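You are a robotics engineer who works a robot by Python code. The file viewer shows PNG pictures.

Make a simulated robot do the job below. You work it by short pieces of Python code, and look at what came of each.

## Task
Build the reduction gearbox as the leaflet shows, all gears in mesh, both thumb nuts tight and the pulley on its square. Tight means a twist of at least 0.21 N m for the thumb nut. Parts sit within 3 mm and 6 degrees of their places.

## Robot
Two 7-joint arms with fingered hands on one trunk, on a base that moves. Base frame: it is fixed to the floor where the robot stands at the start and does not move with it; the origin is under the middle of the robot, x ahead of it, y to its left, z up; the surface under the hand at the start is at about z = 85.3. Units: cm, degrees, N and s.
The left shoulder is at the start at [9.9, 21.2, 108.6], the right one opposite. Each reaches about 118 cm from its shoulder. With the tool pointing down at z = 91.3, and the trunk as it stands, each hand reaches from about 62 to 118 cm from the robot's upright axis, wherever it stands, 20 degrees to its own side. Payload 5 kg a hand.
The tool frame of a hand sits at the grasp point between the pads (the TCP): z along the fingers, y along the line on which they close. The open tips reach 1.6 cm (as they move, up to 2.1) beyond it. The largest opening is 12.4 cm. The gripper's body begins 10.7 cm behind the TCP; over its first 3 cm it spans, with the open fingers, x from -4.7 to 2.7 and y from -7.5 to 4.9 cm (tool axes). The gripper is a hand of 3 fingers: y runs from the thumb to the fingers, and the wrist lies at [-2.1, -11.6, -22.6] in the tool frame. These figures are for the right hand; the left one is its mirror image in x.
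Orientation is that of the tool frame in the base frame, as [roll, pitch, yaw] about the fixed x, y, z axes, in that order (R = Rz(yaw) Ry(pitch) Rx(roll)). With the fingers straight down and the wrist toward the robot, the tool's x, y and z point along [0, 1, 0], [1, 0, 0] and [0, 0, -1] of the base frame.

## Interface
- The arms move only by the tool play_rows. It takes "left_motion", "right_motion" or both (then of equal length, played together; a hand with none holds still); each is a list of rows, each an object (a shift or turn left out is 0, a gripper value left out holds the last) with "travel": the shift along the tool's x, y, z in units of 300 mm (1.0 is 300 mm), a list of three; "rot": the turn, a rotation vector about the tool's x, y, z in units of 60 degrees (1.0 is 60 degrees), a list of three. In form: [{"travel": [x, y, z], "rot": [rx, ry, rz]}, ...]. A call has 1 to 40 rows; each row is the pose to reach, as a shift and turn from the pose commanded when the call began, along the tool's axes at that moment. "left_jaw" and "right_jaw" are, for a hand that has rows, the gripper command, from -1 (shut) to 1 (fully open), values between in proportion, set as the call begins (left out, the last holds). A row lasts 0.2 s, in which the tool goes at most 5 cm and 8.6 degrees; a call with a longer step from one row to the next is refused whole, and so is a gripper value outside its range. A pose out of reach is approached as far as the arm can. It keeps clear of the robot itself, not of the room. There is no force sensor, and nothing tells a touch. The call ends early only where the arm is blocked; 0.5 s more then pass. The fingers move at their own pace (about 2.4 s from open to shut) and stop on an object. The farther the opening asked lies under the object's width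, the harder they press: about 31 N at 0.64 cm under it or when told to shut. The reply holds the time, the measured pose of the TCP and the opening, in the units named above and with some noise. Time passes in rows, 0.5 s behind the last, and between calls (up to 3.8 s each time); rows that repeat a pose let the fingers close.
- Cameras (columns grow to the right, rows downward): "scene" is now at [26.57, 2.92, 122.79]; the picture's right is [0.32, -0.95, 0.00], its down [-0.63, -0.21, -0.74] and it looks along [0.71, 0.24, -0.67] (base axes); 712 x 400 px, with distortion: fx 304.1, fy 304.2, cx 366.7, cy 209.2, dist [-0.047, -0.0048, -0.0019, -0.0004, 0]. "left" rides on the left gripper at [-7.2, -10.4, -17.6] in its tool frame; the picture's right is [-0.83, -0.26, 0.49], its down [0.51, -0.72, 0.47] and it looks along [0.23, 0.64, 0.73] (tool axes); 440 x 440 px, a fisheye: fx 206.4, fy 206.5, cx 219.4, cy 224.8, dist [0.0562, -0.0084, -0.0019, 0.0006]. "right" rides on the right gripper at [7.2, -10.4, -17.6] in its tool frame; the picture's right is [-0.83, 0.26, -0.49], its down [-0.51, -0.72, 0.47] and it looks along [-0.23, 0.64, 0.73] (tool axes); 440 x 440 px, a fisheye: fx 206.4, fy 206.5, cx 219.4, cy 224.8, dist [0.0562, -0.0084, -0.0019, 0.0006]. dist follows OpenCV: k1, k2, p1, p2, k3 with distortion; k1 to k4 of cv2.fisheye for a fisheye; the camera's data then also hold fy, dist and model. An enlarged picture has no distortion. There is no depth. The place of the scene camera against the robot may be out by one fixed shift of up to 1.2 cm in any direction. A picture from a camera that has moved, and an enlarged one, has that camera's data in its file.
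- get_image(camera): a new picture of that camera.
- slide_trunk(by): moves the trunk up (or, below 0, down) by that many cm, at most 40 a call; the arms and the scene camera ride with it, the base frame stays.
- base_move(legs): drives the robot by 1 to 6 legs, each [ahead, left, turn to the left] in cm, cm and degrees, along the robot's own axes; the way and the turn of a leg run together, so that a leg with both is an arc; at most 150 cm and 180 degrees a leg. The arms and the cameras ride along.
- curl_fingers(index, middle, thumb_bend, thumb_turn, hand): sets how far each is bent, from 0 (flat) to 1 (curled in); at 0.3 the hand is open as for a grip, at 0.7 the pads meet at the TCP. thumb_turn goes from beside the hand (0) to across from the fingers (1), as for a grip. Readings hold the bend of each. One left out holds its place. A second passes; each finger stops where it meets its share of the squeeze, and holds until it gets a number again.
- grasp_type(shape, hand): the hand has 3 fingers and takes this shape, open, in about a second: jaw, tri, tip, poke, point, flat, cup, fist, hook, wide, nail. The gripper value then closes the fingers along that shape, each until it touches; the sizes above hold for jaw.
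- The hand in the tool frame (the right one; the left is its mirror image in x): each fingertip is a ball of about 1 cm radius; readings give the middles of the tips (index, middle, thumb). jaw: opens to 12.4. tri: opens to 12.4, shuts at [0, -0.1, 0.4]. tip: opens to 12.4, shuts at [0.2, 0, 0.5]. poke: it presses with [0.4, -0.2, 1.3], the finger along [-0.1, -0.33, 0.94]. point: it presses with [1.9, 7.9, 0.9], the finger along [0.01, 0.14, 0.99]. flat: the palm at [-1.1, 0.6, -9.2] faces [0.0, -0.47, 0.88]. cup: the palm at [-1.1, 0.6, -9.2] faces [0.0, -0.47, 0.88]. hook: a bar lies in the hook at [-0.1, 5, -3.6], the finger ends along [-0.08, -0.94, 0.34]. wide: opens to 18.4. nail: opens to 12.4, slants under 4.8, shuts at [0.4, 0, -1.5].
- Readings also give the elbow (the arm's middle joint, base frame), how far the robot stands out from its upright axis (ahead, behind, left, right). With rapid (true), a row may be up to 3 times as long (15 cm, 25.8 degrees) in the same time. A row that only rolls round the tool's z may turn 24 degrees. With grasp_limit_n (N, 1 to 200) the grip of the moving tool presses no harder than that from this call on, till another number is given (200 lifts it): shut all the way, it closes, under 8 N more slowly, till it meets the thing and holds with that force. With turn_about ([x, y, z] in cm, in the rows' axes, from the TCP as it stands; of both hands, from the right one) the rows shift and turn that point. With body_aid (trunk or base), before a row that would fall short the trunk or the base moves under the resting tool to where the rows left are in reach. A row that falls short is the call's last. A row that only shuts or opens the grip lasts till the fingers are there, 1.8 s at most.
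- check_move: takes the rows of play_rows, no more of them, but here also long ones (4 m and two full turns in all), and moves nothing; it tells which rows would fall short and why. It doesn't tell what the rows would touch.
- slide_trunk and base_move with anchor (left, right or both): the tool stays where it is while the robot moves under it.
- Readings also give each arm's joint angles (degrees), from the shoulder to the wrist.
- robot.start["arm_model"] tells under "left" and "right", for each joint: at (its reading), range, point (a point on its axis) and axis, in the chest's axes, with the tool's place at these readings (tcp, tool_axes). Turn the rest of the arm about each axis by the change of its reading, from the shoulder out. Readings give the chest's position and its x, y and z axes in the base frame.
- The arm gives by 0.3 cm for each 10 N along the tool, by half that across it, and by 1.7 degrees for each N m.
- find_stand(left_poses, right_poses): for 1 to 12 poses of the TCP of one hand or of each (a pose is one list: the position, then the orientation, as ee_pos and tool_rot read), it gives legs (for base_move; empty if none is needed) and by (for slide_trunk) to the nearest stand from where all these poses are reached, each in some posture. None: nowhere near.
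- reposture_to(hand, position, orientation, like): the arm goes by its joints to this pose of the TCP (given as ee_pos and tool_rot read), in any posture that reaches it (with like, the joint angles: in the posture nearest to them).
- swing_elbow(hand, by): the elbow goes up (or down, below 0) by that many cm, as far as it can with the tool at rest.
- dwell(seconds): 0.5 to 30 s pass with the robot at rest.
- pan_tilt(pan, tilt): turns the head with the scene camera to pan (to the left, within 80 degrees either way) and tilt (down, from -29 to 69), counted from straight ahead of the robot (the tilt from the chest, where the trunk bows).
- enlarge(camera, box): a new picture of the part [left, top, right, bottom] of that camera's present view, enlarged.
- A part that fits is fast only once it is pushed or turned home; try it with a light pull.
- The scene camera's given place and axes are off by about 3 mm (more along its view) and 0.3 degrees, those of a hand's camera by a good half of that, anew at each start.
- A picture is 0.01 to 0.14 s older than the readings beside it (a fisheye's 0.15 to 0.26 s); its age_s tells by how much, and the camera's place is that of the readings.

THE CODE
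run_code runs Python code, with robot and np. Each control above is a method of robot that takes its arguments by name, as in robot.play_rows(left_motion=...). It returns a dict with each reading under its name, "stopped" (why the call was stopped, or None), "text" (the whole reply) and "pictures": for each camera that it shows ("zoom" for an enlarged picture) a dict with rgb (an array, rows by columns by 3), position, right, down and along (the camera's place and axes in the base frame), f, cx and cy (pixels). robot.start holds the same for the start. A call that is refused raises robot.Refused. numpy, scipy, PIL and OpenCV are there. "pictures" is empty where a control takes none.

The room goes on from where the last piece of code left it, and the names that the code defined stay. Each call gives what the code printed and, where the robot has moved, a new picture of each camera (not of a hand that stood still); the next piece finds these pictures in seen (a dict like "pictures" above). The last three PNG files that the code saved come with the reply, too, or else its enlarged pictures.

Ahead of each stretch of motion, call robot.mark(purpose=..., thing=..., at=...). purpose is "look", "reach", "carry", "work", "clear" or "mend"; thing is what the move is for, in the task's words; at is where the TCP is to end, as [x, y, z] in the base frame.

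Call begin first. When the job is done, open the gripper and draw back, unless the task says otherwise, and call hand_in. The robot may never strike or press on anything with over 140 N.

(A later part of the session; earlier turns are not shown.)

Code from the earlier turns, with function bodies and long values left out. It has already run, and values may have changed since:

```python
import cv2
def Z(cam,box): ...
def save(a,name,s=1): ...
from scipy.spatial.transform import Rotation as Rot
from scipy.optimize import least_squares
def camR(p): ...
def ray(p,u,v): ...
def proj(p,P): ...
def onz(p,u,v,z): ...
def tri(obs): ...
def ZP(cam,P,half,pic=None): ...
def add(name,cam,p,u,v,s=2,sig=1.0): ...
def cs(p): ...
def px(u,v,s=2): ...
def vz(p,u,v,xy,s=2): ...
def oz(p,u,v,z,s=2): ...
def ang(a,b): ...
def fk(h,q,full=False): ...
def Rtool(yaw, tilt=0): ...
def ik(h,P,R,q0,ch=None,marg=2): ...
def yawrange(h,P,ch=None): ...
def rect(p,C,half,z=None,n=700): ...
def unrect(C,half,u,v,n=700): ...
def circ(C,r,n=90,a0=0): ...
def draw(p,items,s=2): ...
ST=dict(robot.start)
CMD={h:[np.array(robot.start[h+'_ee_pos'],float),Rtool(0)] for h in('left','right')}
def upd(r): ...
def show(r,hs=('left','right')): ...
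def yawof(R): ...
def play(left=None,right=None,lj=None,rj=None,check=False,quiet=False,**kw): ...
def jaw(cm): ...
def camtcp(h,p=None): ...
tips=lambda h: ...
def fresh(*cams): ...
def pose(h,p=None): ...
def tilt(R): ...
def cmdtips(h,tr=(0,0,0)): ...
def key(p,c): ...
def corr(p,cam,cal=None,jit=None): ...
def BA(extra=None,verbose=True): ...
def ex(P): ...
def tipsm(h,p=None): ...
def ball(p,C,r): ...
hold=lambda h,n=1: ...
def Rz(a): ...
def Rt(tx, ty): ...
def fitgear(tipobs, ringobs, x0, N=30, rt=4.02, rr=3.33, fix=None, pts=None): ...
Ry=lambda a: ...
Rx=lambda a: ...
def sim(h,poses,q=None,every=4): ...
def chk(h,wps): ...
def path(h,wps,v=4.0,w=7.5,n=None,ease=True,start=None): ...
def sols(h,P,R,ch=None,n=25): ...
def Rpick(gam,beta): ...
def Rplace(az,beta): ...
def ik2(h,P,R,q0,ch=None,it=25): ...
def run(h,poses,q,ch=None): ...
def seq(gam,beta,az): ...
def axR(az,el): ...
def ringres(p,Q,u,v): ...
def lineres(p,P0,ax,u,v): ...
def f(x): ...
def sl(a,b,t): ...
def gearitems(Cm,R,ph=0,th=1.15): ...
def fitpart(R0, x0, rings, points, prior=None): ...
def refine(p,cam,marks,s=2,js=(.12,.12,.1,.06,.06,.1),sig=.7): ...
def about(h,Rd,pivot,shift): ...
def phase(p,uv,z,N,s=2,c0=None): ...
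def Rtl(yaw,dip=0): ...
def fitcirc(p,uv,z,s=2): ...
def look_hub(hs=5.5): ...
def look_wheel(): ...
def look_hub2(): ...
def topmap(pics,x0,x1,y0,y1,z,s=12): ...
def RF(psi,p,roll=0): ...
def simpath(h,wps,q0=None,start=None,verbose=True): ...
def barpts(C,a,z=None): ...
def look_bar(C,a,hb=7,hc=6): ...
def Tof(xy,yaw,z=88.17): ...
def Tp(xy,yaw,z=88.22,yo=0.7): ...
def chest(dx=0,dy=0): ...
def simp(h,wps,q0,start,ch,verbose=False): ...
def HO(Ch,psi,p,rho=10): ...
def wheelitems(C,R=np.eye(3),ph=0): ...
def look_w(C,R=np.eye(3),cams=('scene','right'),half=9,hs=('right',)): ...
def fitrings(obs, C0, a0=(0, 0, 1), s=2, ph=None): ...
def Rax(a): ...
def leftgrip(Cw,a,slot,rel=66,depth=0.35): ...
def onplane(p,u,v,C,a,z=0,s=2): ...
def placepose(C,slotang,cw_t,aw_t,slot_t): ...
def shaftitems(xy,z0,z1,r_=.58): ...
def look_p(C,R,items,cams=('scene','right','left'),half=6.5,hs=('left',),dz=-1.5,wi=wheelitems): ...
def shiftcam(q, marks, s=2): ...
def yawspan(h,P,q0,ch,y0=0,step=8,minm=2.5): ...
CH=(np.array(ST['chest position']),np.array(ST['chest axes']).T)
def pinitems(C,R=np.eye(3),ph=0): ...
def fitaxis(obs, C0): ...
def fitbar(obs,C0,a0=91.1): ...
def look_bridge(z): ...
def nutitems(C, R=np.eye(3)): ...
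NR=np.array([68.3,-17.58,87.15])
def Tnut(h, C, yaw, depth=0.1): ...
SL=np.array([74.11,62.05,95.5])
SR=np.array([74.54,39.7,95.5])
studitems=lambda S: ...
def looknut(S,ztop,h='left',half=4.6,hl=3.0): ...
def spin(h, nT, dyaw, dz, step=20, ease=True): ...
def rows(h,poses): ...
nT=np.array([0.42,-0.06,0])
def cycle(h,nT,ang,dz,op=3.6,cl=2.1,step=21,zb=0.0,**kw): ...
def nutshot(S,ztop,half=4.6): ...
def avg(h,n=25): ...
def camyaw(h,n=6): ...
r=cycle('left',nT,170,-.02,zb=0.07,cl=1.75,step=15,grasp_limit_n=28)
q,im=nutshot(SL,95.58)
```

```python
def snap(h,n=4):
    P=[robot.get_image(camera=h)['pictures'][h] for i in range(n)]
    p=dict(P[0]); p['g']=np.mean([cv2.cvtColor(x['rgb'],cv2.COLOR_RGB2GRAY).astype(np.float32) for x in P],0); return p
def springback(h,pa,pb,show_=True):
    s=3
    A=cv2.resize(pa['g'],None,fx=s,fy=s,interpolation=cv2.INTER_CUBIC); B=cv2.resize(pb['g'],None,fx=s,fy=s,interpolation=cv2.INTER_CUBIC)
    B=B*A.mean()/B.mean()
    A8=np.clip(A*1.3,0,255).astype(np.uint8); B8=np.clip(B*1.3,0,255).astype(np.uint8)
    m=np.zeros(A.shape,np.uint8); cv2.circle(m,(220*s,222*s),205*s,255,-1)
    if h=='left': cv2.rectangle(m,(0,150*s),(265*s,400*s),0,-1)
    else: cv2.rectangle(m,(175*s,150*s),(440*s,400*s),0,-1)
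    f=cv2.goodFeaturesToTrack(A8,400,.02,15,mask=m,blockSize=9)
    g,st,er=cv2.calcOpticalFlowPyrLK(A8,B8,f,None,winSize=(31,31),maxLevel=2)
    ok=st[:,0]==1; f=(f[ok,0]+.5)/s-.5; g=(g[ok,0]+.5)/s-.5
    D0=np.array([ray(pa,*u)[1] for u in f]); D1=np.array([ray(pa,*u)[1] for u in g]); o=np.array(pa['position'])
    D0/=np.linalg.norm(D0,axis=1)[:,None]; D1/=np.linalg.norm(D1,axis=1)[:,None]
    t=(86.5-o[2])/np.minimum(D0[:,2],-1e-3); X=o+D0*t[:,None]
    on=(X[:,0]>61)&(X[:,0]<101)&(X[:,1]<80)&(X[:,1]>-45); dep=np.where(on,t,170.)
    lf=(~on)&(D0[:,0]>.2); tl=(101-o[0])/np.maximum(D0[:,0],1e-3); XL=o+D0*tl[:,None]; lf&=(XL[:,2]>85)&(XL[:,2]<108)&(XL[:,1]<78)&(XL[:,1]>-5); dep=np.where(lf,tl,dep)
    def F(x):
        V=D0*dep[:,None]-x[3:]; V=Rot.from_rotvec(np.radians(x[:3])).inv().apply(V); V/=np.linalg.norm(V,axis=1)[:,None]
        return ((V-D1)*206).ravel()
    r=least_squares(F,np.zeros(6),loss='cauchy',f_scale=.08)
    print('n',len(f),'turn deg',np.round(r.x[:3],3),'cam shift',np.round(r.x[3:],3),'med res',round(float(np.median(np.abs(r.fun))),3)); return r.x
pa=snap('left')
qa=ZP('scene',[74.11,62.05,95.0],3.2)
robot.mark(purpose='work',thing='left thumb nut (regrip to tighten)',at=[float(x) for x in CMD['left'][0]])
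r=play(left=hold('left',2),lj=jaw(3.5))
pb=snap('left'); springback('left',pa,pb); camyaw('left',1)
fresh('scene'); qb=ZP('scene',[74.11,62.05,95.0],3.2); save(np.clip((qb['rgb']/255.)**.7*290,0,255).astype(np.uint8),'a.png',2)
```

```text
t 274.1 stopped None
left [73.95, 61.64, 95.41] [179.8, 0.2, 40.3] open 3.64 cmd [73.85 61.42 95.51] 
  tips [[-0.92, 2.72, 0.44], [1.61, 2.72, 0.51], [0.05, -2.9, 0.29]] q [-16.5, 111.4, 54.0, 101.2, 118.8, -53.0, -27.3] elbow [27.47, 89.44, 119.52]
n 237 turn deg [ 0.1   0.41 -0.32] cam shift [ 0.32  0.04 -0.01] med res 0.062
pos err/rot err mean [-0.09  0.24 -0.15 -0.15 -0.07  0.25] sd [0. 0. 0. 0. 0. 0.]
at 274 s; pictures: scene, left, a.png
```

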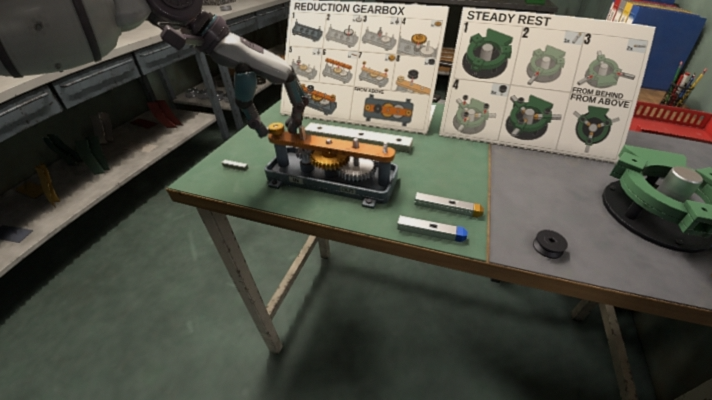

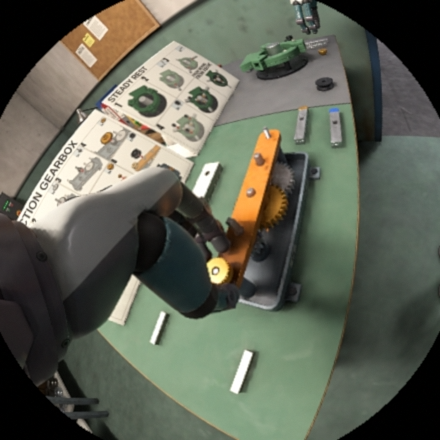

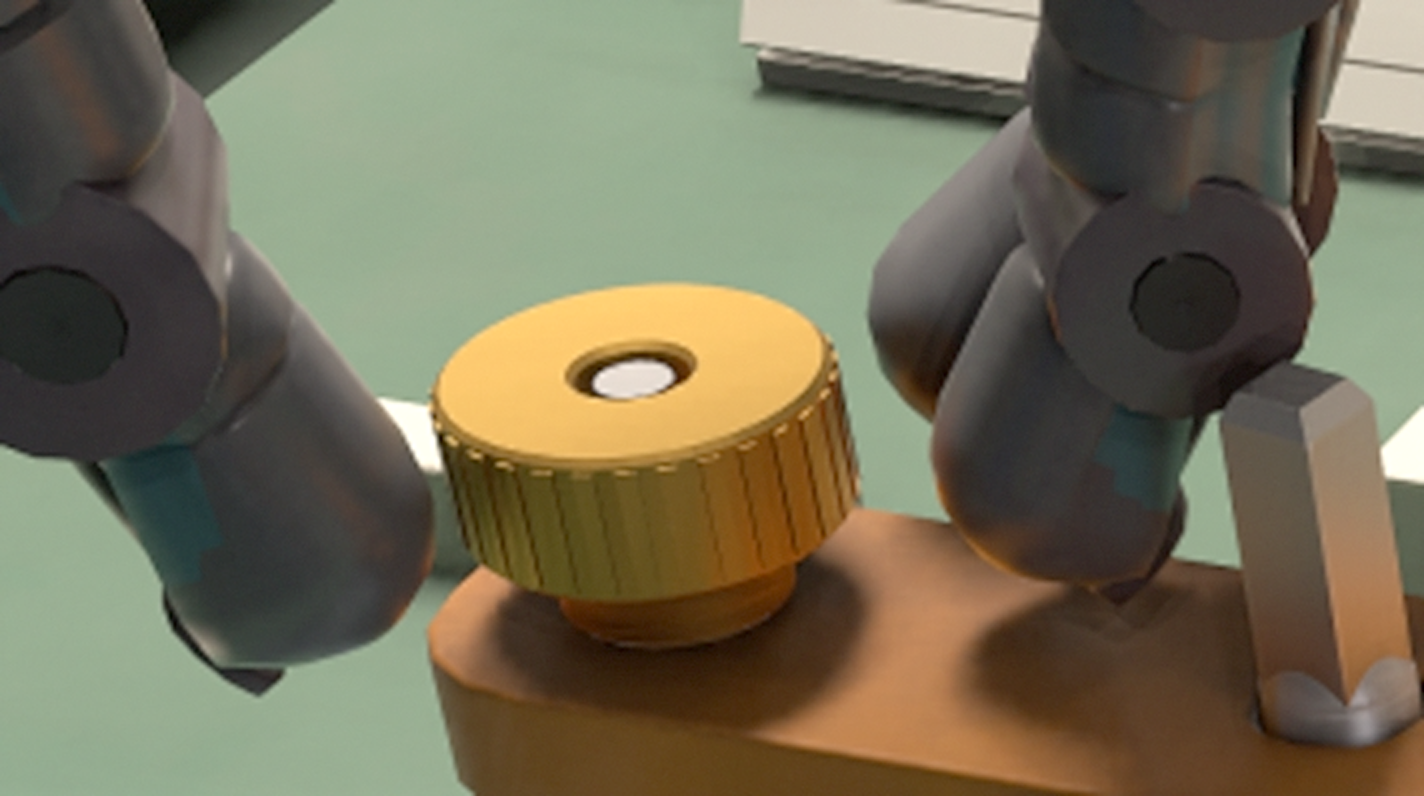

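```python
nT=np.array([0.38,-0.1,0])
p0,R0=CMD['left']
sh=R0@np.array([0.12,-0.08,0])+[0,0,0.06]
ps=spin('left',np.array([0.38,-0.2,0]),60,0,step=20)
ps=[(p+sh*(i+1)/len(ps),R) for i,(p,R) in enumerate(ps)]
robot.mark(purpose='work',thing='left thumb nut (tighten)',at=[float(x) for x in p0+sh])
r=play(left=ps,quiet=True)
q0=ZP('scene',[74.11,62.05,95.0],3.2)
nT=np.array([0.27,-0.12,0])
r=play(left=hold('left',3)+spin('left',nT,-55,0,step=9),lj=jaw(1.6),grasp_limit_n=200)
pa=snap('left',1); camyaw('left',1)
q1=ZP('scene',[74.11,62.05,95.0],3.2)
br=lambda q:np.clip((q['rgb']/255.)**.7*290,0,255).astype(np.uint8)
save(br(q0),'a.png',2); save(br(q1),'b.png',2)
```

```text
t 278.8 stopped None
left [73.62, 61.72, 95.48] [179.8, 0.3, 45.5] open 2.02 cmd [74.05 61.59 95.57] 
  tips [[-0.86, 1.64, 0.45], [1.59, 1.98, 0.47], [-0.43, -1.86, 0.38]] q [-13.6, 111.2, 50.7, 103.0, 115.3, -50.7, -20.1] elbow [26.65, 89.8, 119.85]
pos err/rot err mean [-0.35 -0.04 -0.09 -0.19 -0.11  0.44] sd [0. 0. 0. 0. 0. 0.]
at 279 s; pictures: scene, left, a.png, b.png
```

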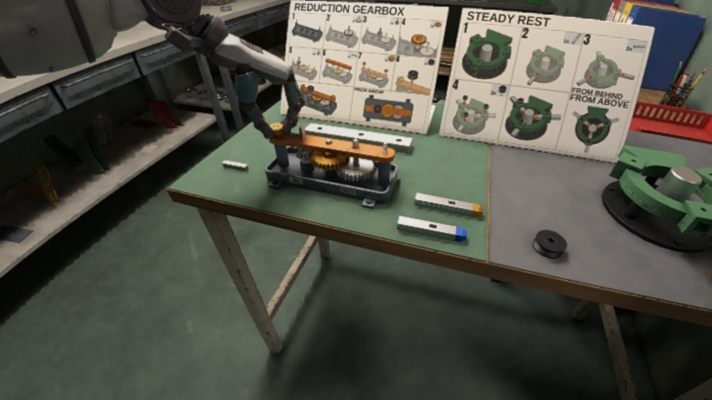

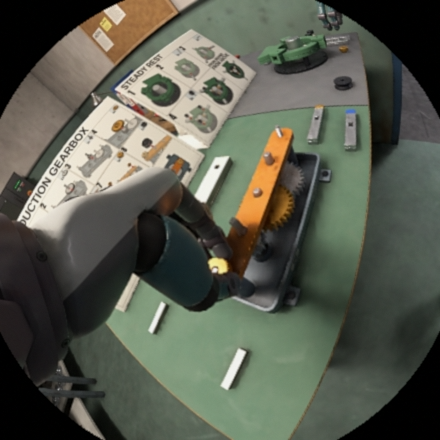

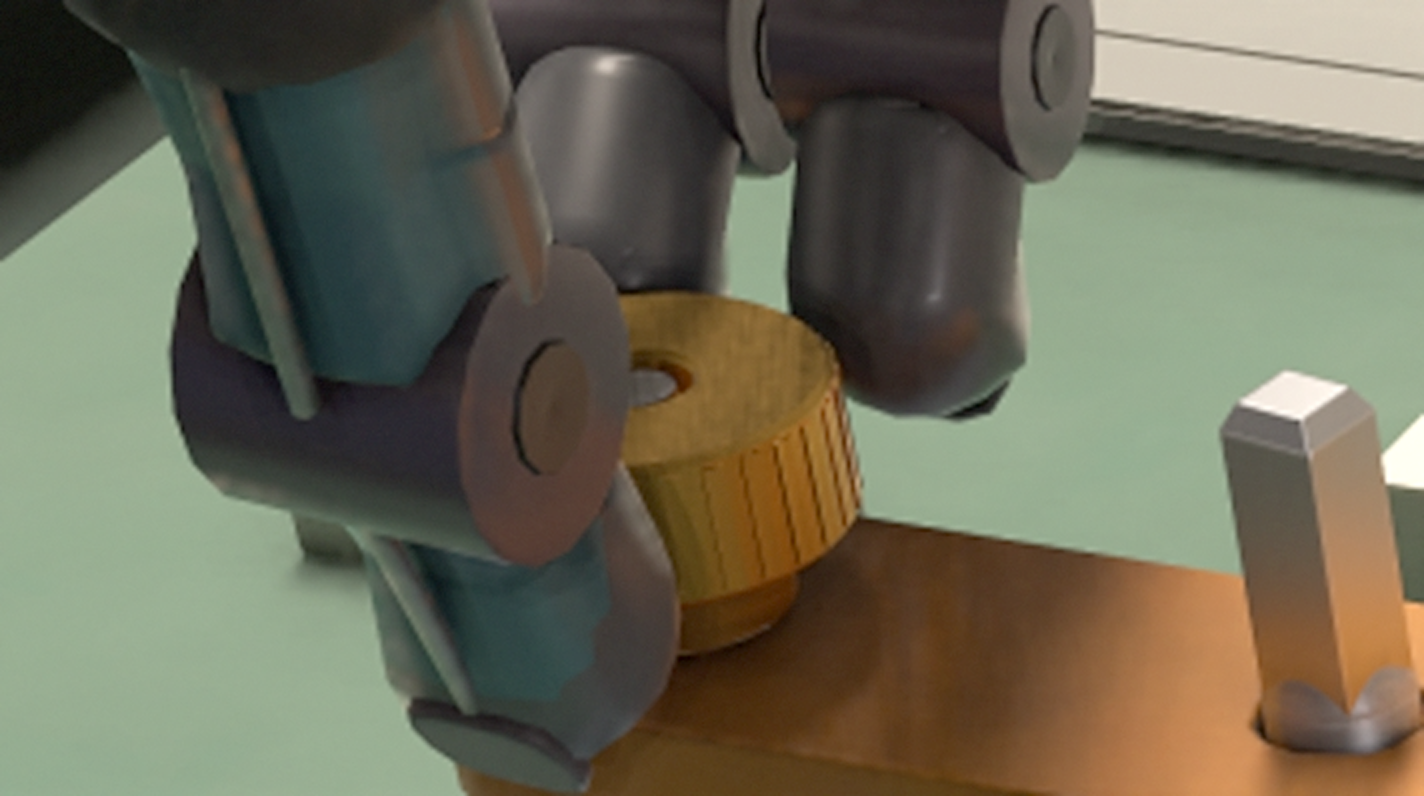

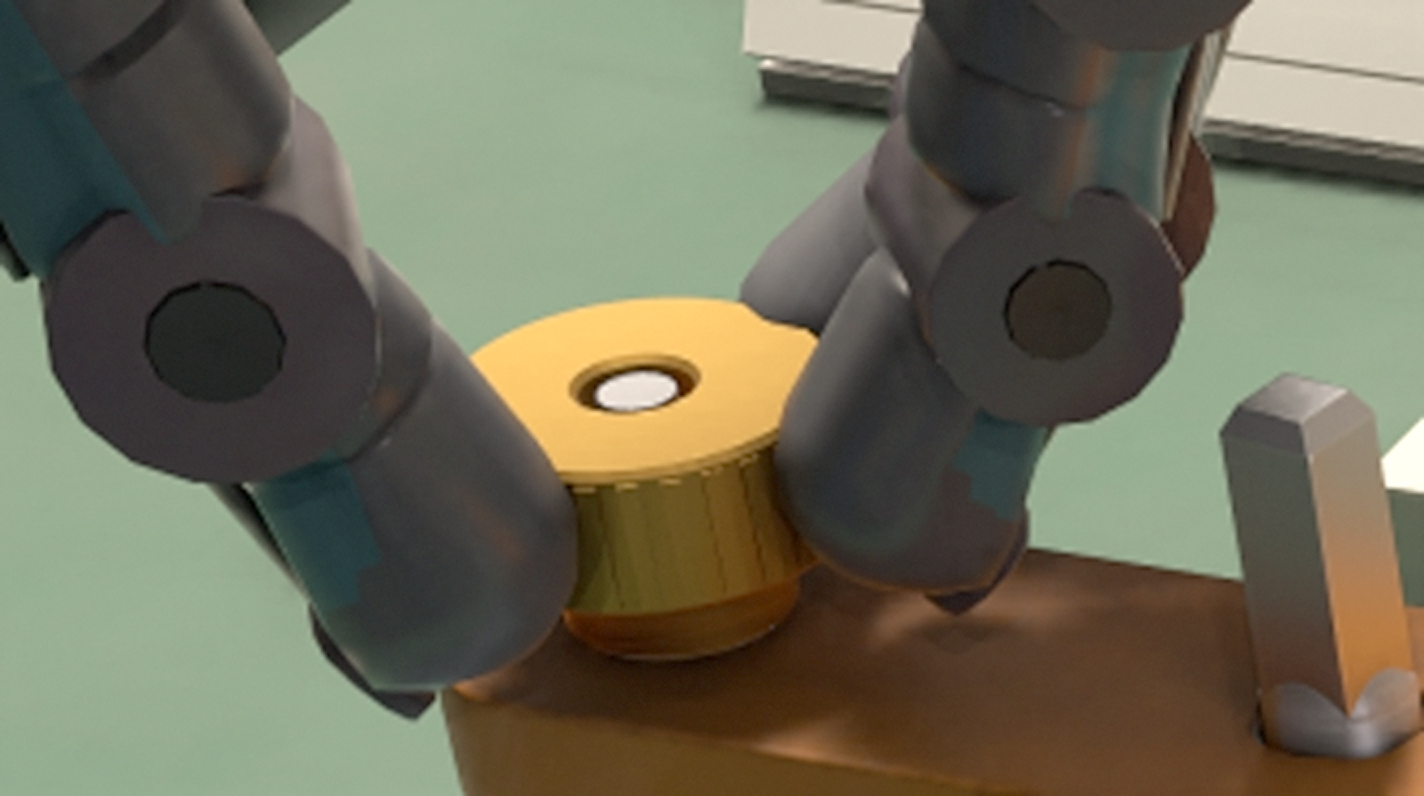

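```python
r=play(left=hold('left',2)+spin('left',nT,-9,0,step=3,ease=False),lj=-1)
pa=snap('left',2); camyaw('left',1)
q1=ZP('scene',[74.11,62.05,95.0],3.2); save(br(q1),'a.png',2)
```

```text
t 280.3 stopped None
left [73.54, 61.63, 95.57] [179.8, 0.5, 36.5] open 1.85 cmd [74.01 61.61 95.57] 
  tips [[-0.99, 1.12, 0.39], [1.59, 1.97, 0.28], [-0.4, -1.75, 0.35]] q [-16.5, 112.0, 53.2, 99.9, 122.5, -54.2, -33.1] elbow [27.75, 89.55, 119.72]
pos err/rot err mean [-0.44 -0.07 -0.06 -0.37  0.15  0.31] sd [0. 0. 0. 0. 0. 0.]
at 280 s; pictures: scene, left, a.png
```

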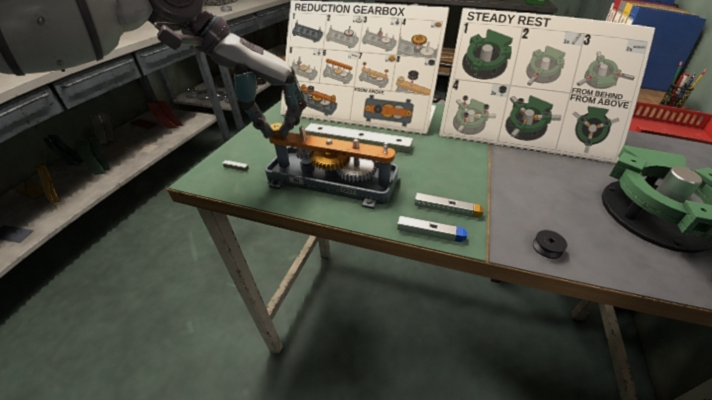

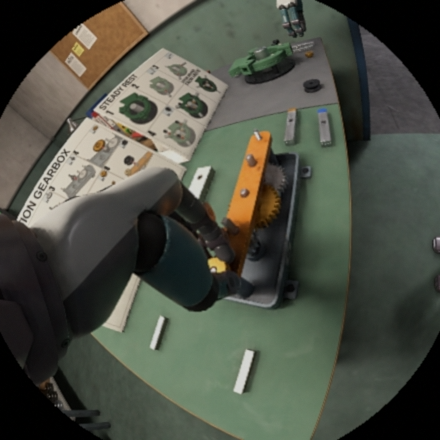

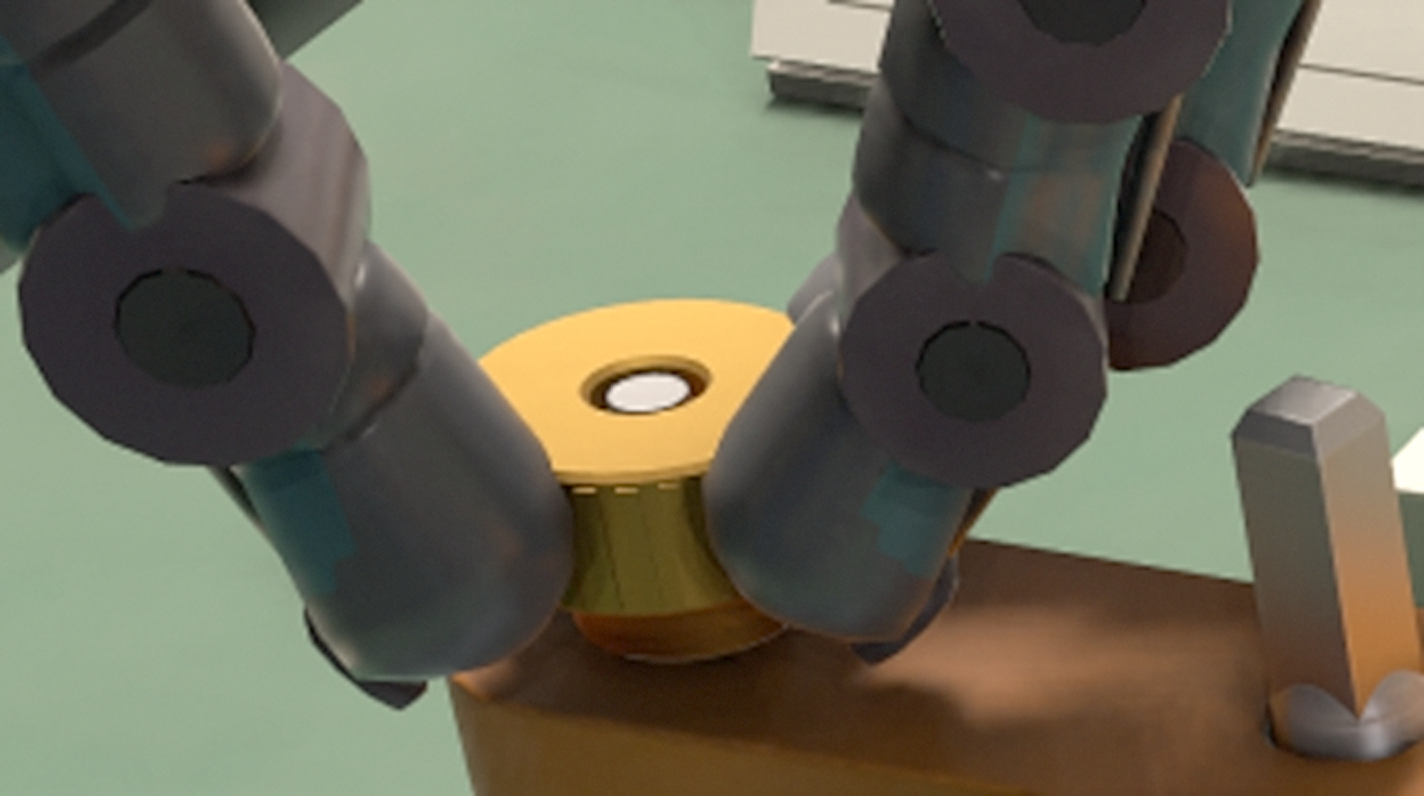

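```python
robot.mark(purpose='clear',thing='left thumb nut',at=[float(x) for x in CMD['left'][0]])
r=play(left=hold('left',2),lj=jaw(3.5))
pb=snap('left'); x=springback('left',pa,pb); camyaw('left',1)
def tcpshift(h,pa,x):
    a,R=pose(h,pa); rr=np.array(pa['position'])-a; s=x[3:]-np.cross(np.radians(x[:3]),rr); print('TCP shift',np.round(s,3),'in tool',np.round(R.T@s,3),'rot in tool',np.round(R.T@x[:3],3)); return s
tcpshift('left',pa,x)
fresh('scene'); q2=ZP('scene',[74.11,62.05,95.0],3.2); save(br(q2),'a.png',2)
```

```text
t 281.8 stopped None
left [73.79, 61.78, 95.51] [179.9, 0.4, 36.0] open 3.64 cmd [74.01 61.61 95.57] 
  tips [[-0.77, 2.67, 0.45], [1.63, 2.63, 0.54], [0.01, -2.91, 0.33]] q [-16.7, 112.3, 53.5, 99.3, 123.0, -54.4, -34.0] elbow [28.04, 89.59, 119.86]
n 228 turn deg [-0.   -0.1  -0.88] cam shift [ 0.42  0.19 -0.04] med res 0.079
pos err/rot err mean [-0.12  0.07 -0.08 -0.32  0.14 -0.02] sd [0. 0. 0. 0. 0. 0.]
TCP shift [ 0.39  0.01 -0.02] in tool [0.32 0.23 0.02] rot in tool [-0.06  0.08  0.88]
at 282 s; pictures: scene, left, a.png
```

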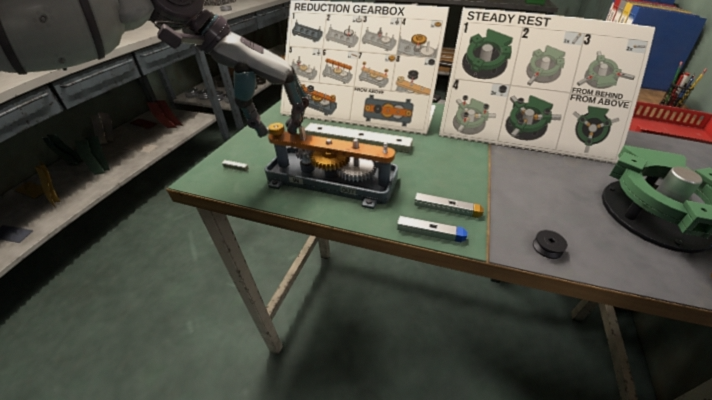

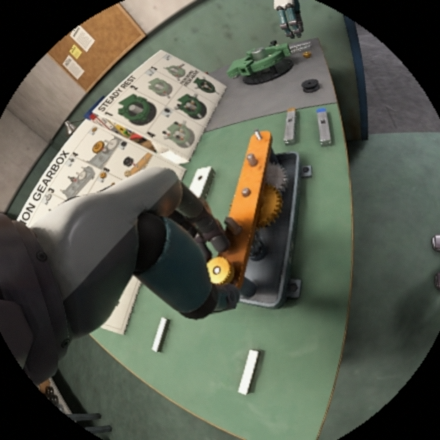

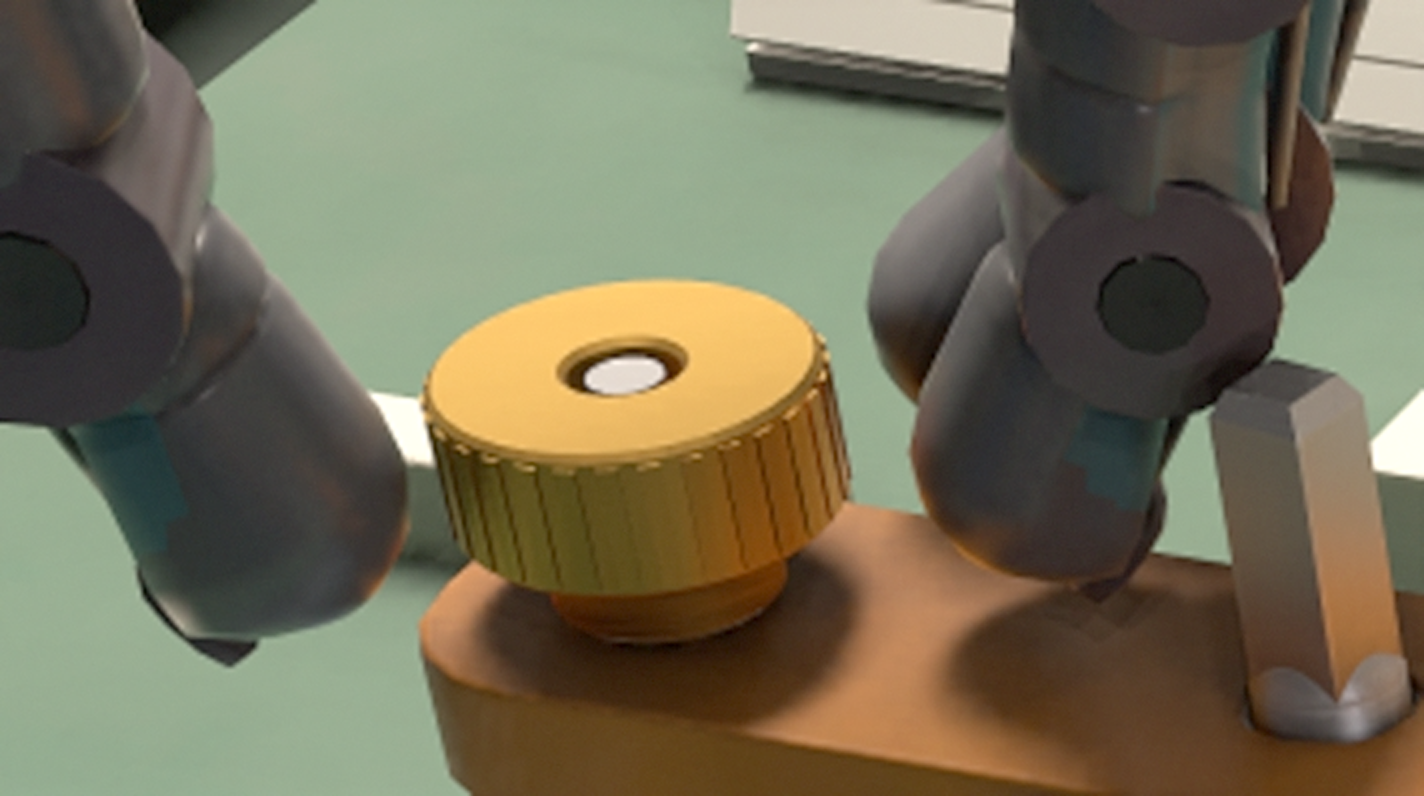

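```python
fresh('right','scene')
o=look_p(NR,np.eye(3),[],cams=('scene','right'),half=3.5,hs=(),dz=0,wi=nutitems)
print(ST['right_ee_pos'],ST['right_tool_rot'],ST['right_joint angles'],pose('right')[0])
```

```text
[68.4, -17.55, 95.9] [179.8, -0.1, 165.5] [139.2, 75.0, -94.7, 95.5, 124.7, -76.2, -56.6] [ 68.39 -17.67  95.95]
at 282 s; pictures: a.png, b.png
```

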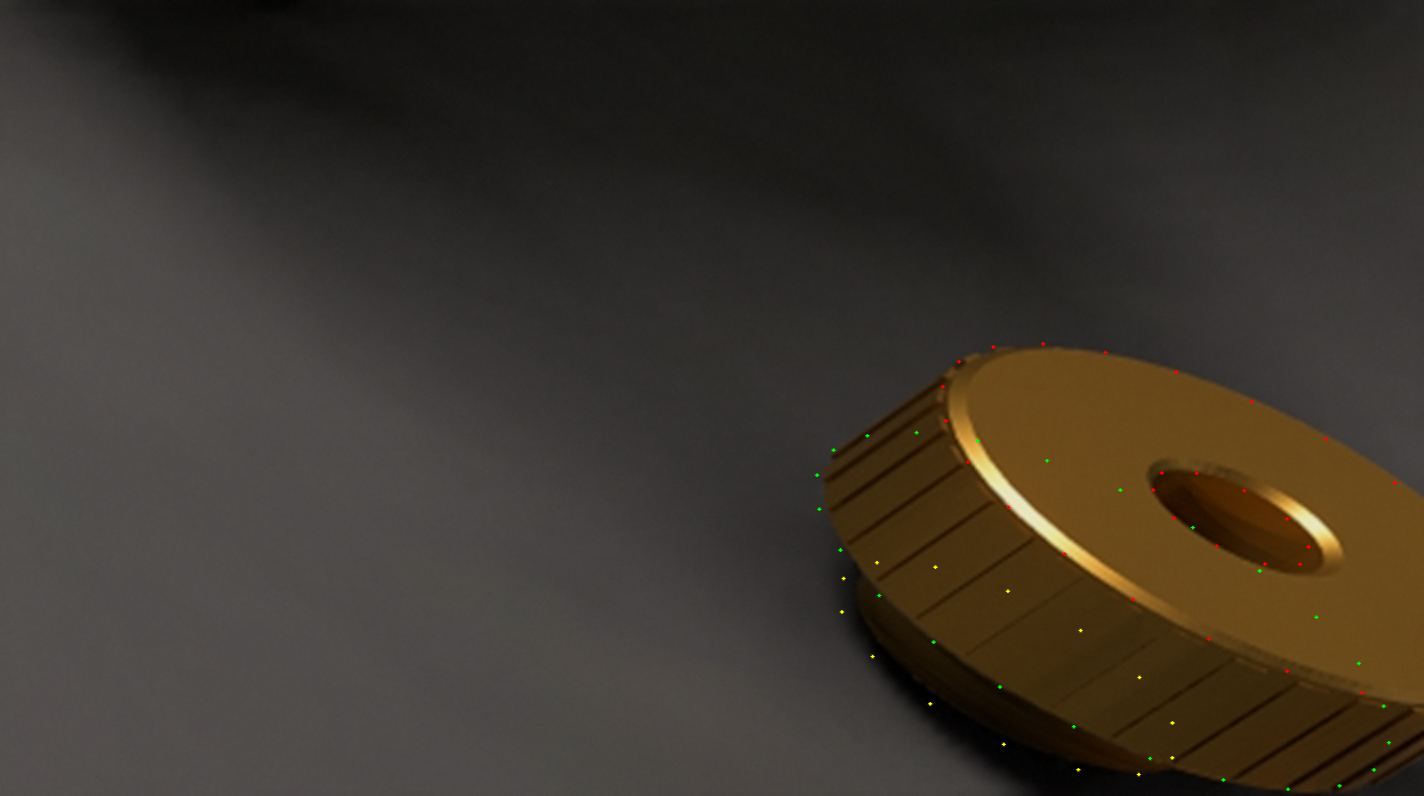

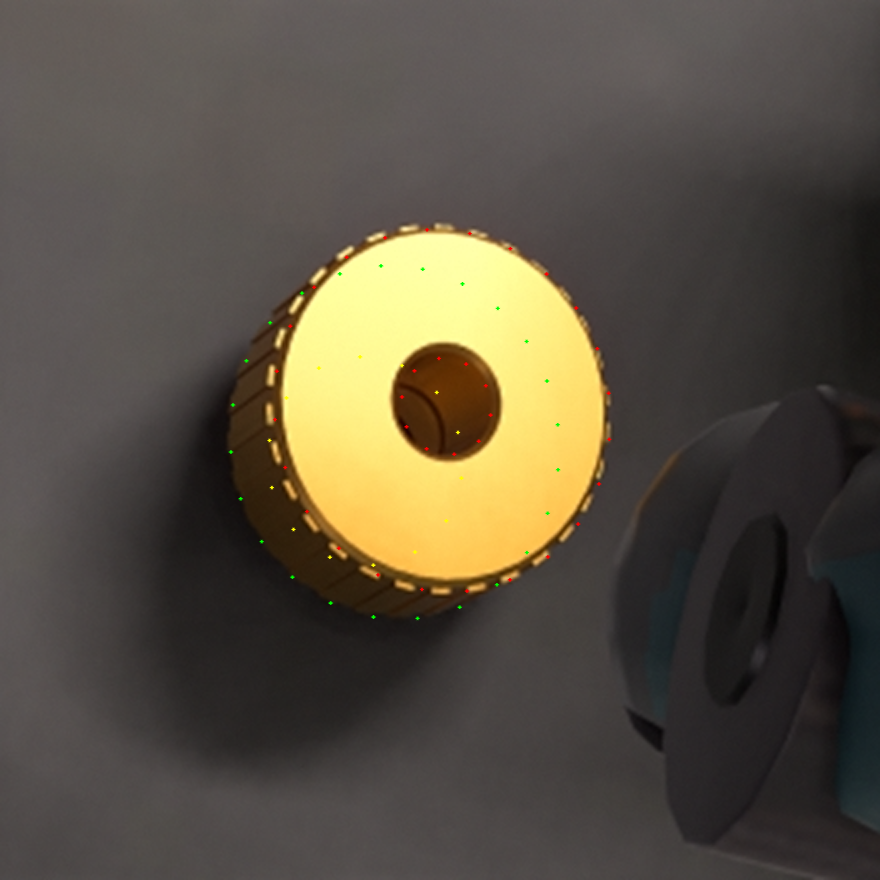

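```python
TRn=np.array([67.6,-17.52,87.12]); RRn=Rtool(75)
TRh=np.array([74.2,39.7,98.2])
wR=[(TRn,RRn),(TRn+[0,0,3],RRn),(np.array([67.0,-10,99.5]),Rtool(85)),(np.array([70,25,101]),Rtool(140)),(TRh,Rtool(165)),(TRh-[0,0,2.3],Rtool(165))]
wR+=[(TRh-[0,0,2.3],Rtool(y)) for y in (120,75,30,-15,-60,-90,-105,-120)]
print(simp('right',wR,ST['right_joint angles'],CMD['right'],CH,True))
print([ (j['range']) for j in robot.start['arm_model']['right']['joints']] if 'joints' in robot.start['arm_model']['right'] else robot.start['arm_model']['right'])
p0,R0=CMD['left']
wL=[(p0+[0,0,4],R0),(np.array([66,80,106]),Rtool(-40))]
print(simp('left',wL,ST['left_joint angles'],CMD['left'],CH,True))
```

```text
[ 67.6 -17.5  87.1] err 0.01 marg 35.6 q [126.  77. -89.  98. 121. -70. -59.] elbow [ 24. -42. 109.] wrist [ 67. -29. 110.]
   [ 67.6 -17.5  90.1] err 0.0 marg 42.1 q [127.  77. -86.  98. 121. -73. -58.] elbow [ 24. -42. 109.] wrist [ 67. -29. 113.]
   [ 67.  -10.   99.5] err 0.0 marg 32.2 q [128.  70. -77.  99. 123. -83. -53.] elbow [ 29. -40. 110.] wrist [ 68. -22. 122.]
   [ 70  25 101] err 0.0 marg 17.5 q [129.  27. -77.  83. 129. -98. -76.] elbow [ 54. -15. 112.] wrist [ 80.  19. 124.]
   [74.2 39.7 98.2] err 0.01 marg 7.2 q [ 133.    2.  -87.   56.  131. -108. -103.] elbow [ 57.   5. 115.] wrist [ 86.  39. 121.]
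   [74.2 39.7 95.9] err 0.0 marg 9.1 q [ 133.    3.  -89.   57.  131. -106. -104.] elbow [ 57.   5. 115.] wrist [ 86.  39. 118.]
   [74.2 39.7 95.9] err 0.01 marg 13.5 q [129.  15. -82.  75. 122. -80. -60.] elbow [ 57.  -5. 112.] wrist [ 82.  31. 118.]
   [74.2 39.7 95.9] err 0.01 marg 38.2 q [129.  23. -82.  93.  96. -62.  -6.] elbow [ 55. -12. 112.] wrist [ 73.  28. 118.]
   [74.2 39.7 95.9] err 0.01 marg 38.8 q [131.  22. -85. 103.  67. -73.  54.] elbow [ 55. -11. 113.] wrist [ 65.  32. 118.]
   [74.2 39.7 95.9] err 0.01 marg 19.4 q [138.  13. -92. 100.  65. -96. 100.] elbow [ 56.  -3. 119.] wrist [ 62.  41. 118.]
   [74.2 39.7 95.9] err 0.02 marg 11.6 q [ 150.    0. -108.   85.   92. -103.  137.] elbow [ 54.   7. 128.] wrist [ 67.  49. 118.]
   [74.2 39.7 95.9] err 0.01 marg 7.3 q [ 153.   -7. -116.   72.  112. -108.  157.] elbow [ 52.  13. 129.] wrist [ 72.  51. 118.]
   [74.2 39.7 95.9] err 0.01 marg 5.3 q [ 153.  -10. -120.   65.  122. -110.  166.] elbow [ 52.  15. 129.] wrist [ 75.  51. 118.]
   [74.2 39.7 95.9] err 0.01 marg 0.0 q [ 157.  -15. -132.   60.  140. -107.  172.] elbow [ 50.  19. 130.] wrist [ 78.  51. 118.]
(array([ 156.89,  -14.64, -132.46,   59.63,  139.59, -107.33,  171.97]), np.float64(0.0), np.float64(0.02))
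{'at': [123.65, 26.67, -36.77, 87.83, 49.74, -115.17, 34.88], 'range': [[-66.0, 170.0], [-23.0, 147.0], [-147.0, 147.0], [2.0, 144.0], [-164.0, 164.0], [-115.0, 115.0], [-172.0, 172.0]], 'point': [[2.0, -12.8, 0.0], [2.0, -21.17, 0.0], [12.68, -27.62, 7.11], [36.8, -40.73, 26.62], [36.78, -35.1, 40.07], [31.02, -19.56, 65.11], [36.29, -19.56, 63.51]], 'axis': [[0.0, -1.0, 0.0], [0.5541, 0.0, -0.8324], [0.7439, -0.4489, 0.4951], [-0.631, -0.7158, 0.2991], [-0.1918, 0.5175, 0.8339], [0.1657, -0.8204, 0.5473], [0.9571, 0.0, -0.2898]], 'slides': [False, False, False, False, False, False, False], 'tcp': [53.68, -17.42, 53.73], 'tool_axes': [[0.0001, 1.0, 0.0001], [0.8075, -0.0001, 0.5899], [0.5899, 0.0, -0.8075]]}
   [74.  61.6 99.6] err 0.0 marg 33.8 q [-15. 113.  56.  98. 123. -58. -33.] elbow [ 28.  89. 121.] wrist [ 69.  72. 122.]
   [ 66  80 106] err 0.0 marg 37.1 q [ -3.  97.  58.  95. 115. -75. -28.] elbow [ 17.  93. 114.] wrist [ 59.  89. 129.]
(array([ -2.63,  96.54,  57.54,  94.72, 114.56, -75.49, -28.49]), np.float64(33.8), 0)
at 282 s; pictures: none, as the robot has not moved
```

```python
p0,R0=CMD['left']
pl=path('left',[(p0+[0,0,3.5],R0),(p0+[-2.2,5,8],Rtool(-50)),(np.array([66,80,106.]),Rtool(-40))],v=[1.8,3.5,4.0])
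pr=path('right',[(TRn+[0,0,2.5],RRn),(TRn,RRn)],v=[2.0,0.9],n=len(pl))
robot.mark(purpose='reach',thing='right thumb nut',at=[float(x) for x in TRn])
r=play(left=pl,right=pr)
fresh('right','scene')
tp=tipsm('right'); print(tp, np.hypot(*(tp[:,:2]-NR[:2]).T), 'nut in tool',RRn.T@(NR-np.array(ST['right_ee_pos'])))
o=look_p(NR,np.eye(3),[],cams=('right',),half=4.5,hs=('right',),dz=0,wi=nutitems)
```

```text
t 284.7 stopped None
left [66.06, 80.14, 105.93] [-179.9, 0.3, 50.1] open 3.64 cmd [ 66.  80. 106.] 
  tips [[-0.77, 2.67, 0.45], [1.63, 2.63, 0.54], [0.01, -2.91, 0.33]] q [-0.3, 96.5, 54.8, 94.5, 115.0, -75.4, -28.9] elbow [16.63, 93.33, 114.71]
right [67.89, -17.38, 86.99] [179.8, -0.1, 165.5] open 4.54 cmd [ 67.6  -17.52  87.12] 
  tips [[0.78, 3.29, 0.53], [-1.64, 3.34, 0.55], [0.01, -3.43, 0.31]] q [130.8, 76.4, -95.4, 97.6, 122.9, -68.7, -60.8] elbow [24.44, -41.21, 109.91]
[[ 67.86 -14.06  86.52]
 [ 70.21 -14.63  86.5 ]
 [ 66.9  -20.76  86.71]] [3.55 3.52 3.47] nut in tool [-0.45 -0.09 -0.16]
at 285 s; pictures: scene, right, left, a.png
```

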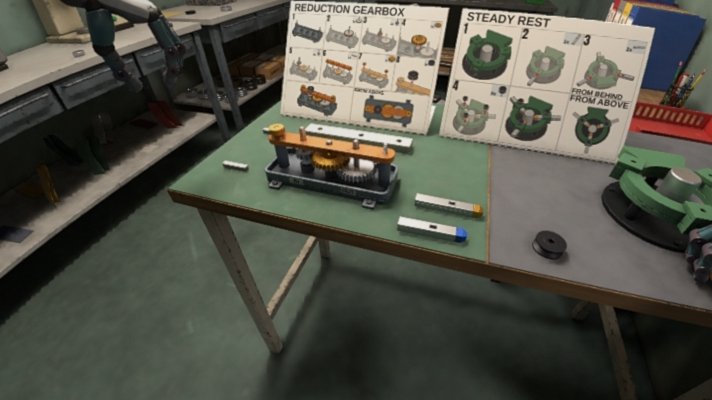

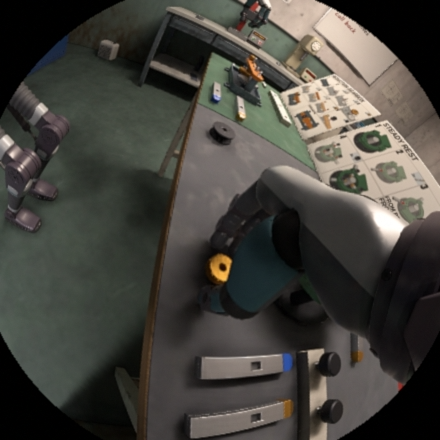

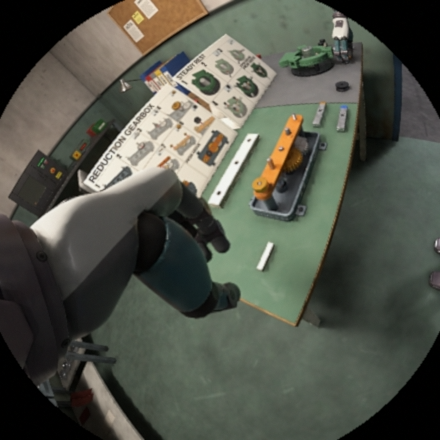

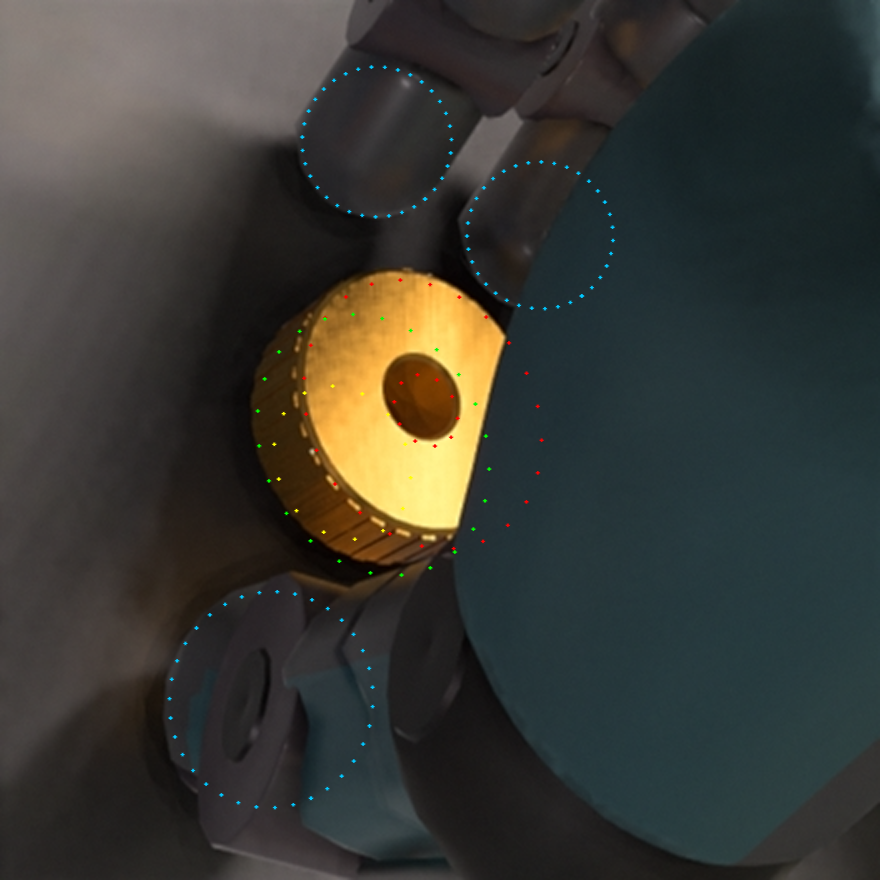

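```python
R=CMD['right'][1]
T=CMD['right'][0]+R@np.array([0,0.06,0])
r=play(right=[(T,R)]*5,rj=jaw(2.1),grasp_limit_n=17)
fresh('right')
o=look_p(NR,np.eye(3),[],cams=('right',),half=4.5,hs=('right',),dz=0,wi=nutitems)
```

```text
t 287.2 stopped None
right [67.77, -17.4, 87.1] [179.8, -0.1, 165.5] open 2.3 cmd [ 67.62 -17.46  87.12] 
  tips [[0.93, 1.93, 0.37], [-1.63, 2.23, 0.52], [0.02, -2.0, 0.32]] q [130.8, 76.4, -95.4, 97.7, 122.9, -68.6, -60.7] elbow [24.44, -41.21, 109.91]
at 287 s; pictures: scene, right, a.png
```

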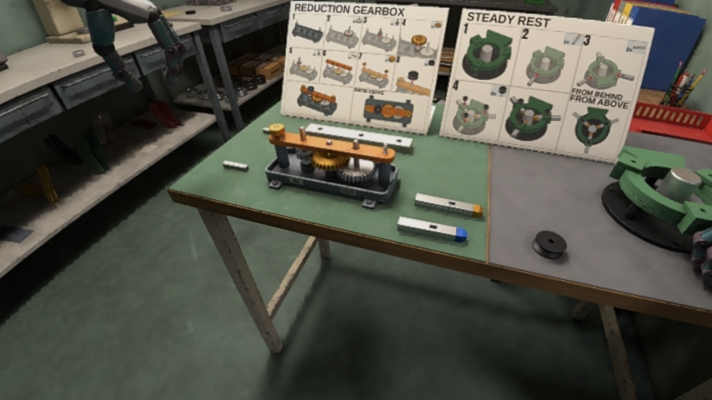

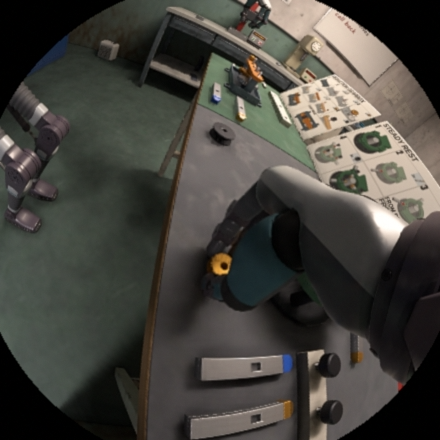

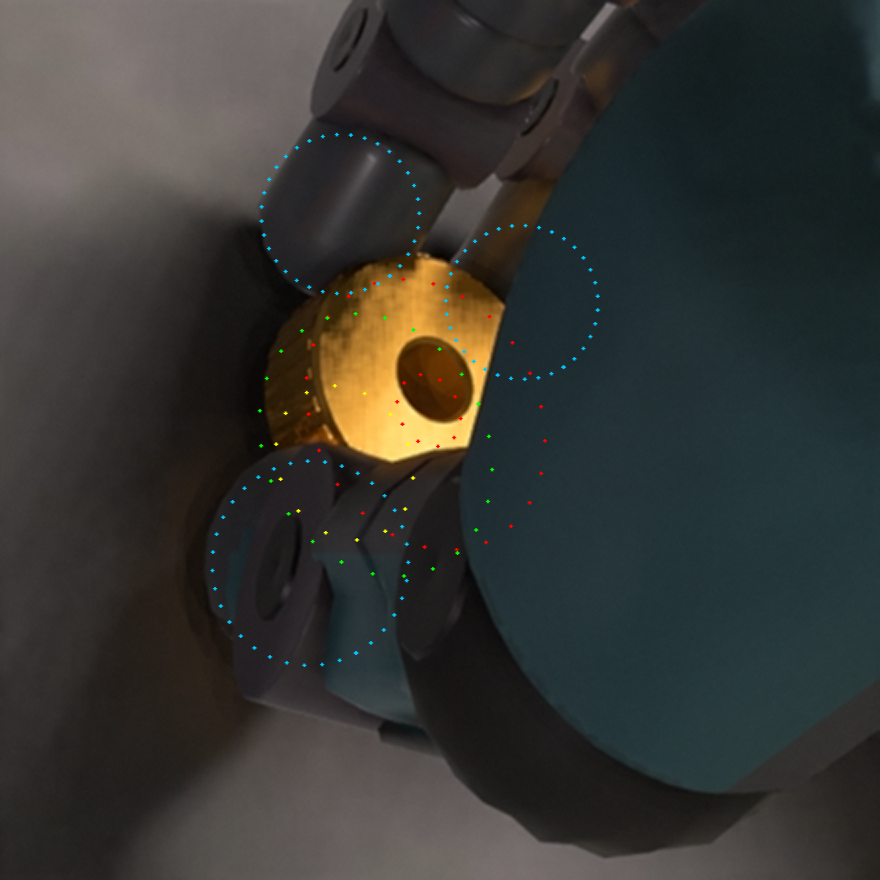

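```python
p0,R0=CMD['right']
TRh=np.array([74.3,39.15,98.25]); Rh=Rtool(160)
wps=[(p0+[0,0,1.8],R0),(p0+[-0.6,1.5,8],Rtool(80)),(np.array([67.0,-5,99.8]),Rtool(94)),(np.array([71.5,27,100.6]),Rtool(142)),(TRh,Rh)]
ps=path('right',wps,v=[0.9,3.0,4.2,4.4,3.2])
r=play(right=ps,check=True)
if 'every row' in r['text']:
    robot.mark(purpose='carry',thing='right thumb nut',at=[float(x) for x in TRh])
    r=play(right=ps)
    fresh('scene','right','left')
    Cn=np.array(ST['right_ee_pos'])+Rh@np.array([-.42,.17,-.15]); print(Cn)
    qs=corr(ZP('scene',[74.54,39.7,96.3],4.6),'scene'); save(draw(qs,studitems(SR)+nutitems(Cn)),'a.png')
    ql=corr(ZP('right',[74.54,39.7,95.9],3.0),'right'); save(draw(ql,[(circ(SR-[0,0,1.8],.48,16),(255,0,255))]+nutitems(Cn)[:2]),'b.png')
    qw=corr(ZP('left',[74.54,39.7,96.3],4.0),'left'); save(draw(qw,studitems(SR)+nutitems(Cn)),'c.png')
```

```text
21 every row is in reach
right fingertips at the last pose, as now bent (base frame): [[72.1, 39.0, 97.7], [72.6, 41.5, 97.6], [76.0, 38.5, 97.8]]
t 291.9 stopped None
right [74.09, 39.14, 98.07] [-179.9, 0.2, -109.7] open 2.15 cmd [74.3  39.15 98.25] 
  tips [[0.78, 1.95, 0.39], [-1.63, 2.23, 0.52], [0.09, -1.99, 0.3]] q [134.2, 4.8, -89.1, 59.2, 133.0, -103.7, -99.4] elbow [57.34, 3.58, 116.04]
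[74.07 39.59 98.22]
at 292 s; pictures: scene, right, a.png, b.png, c.png
```

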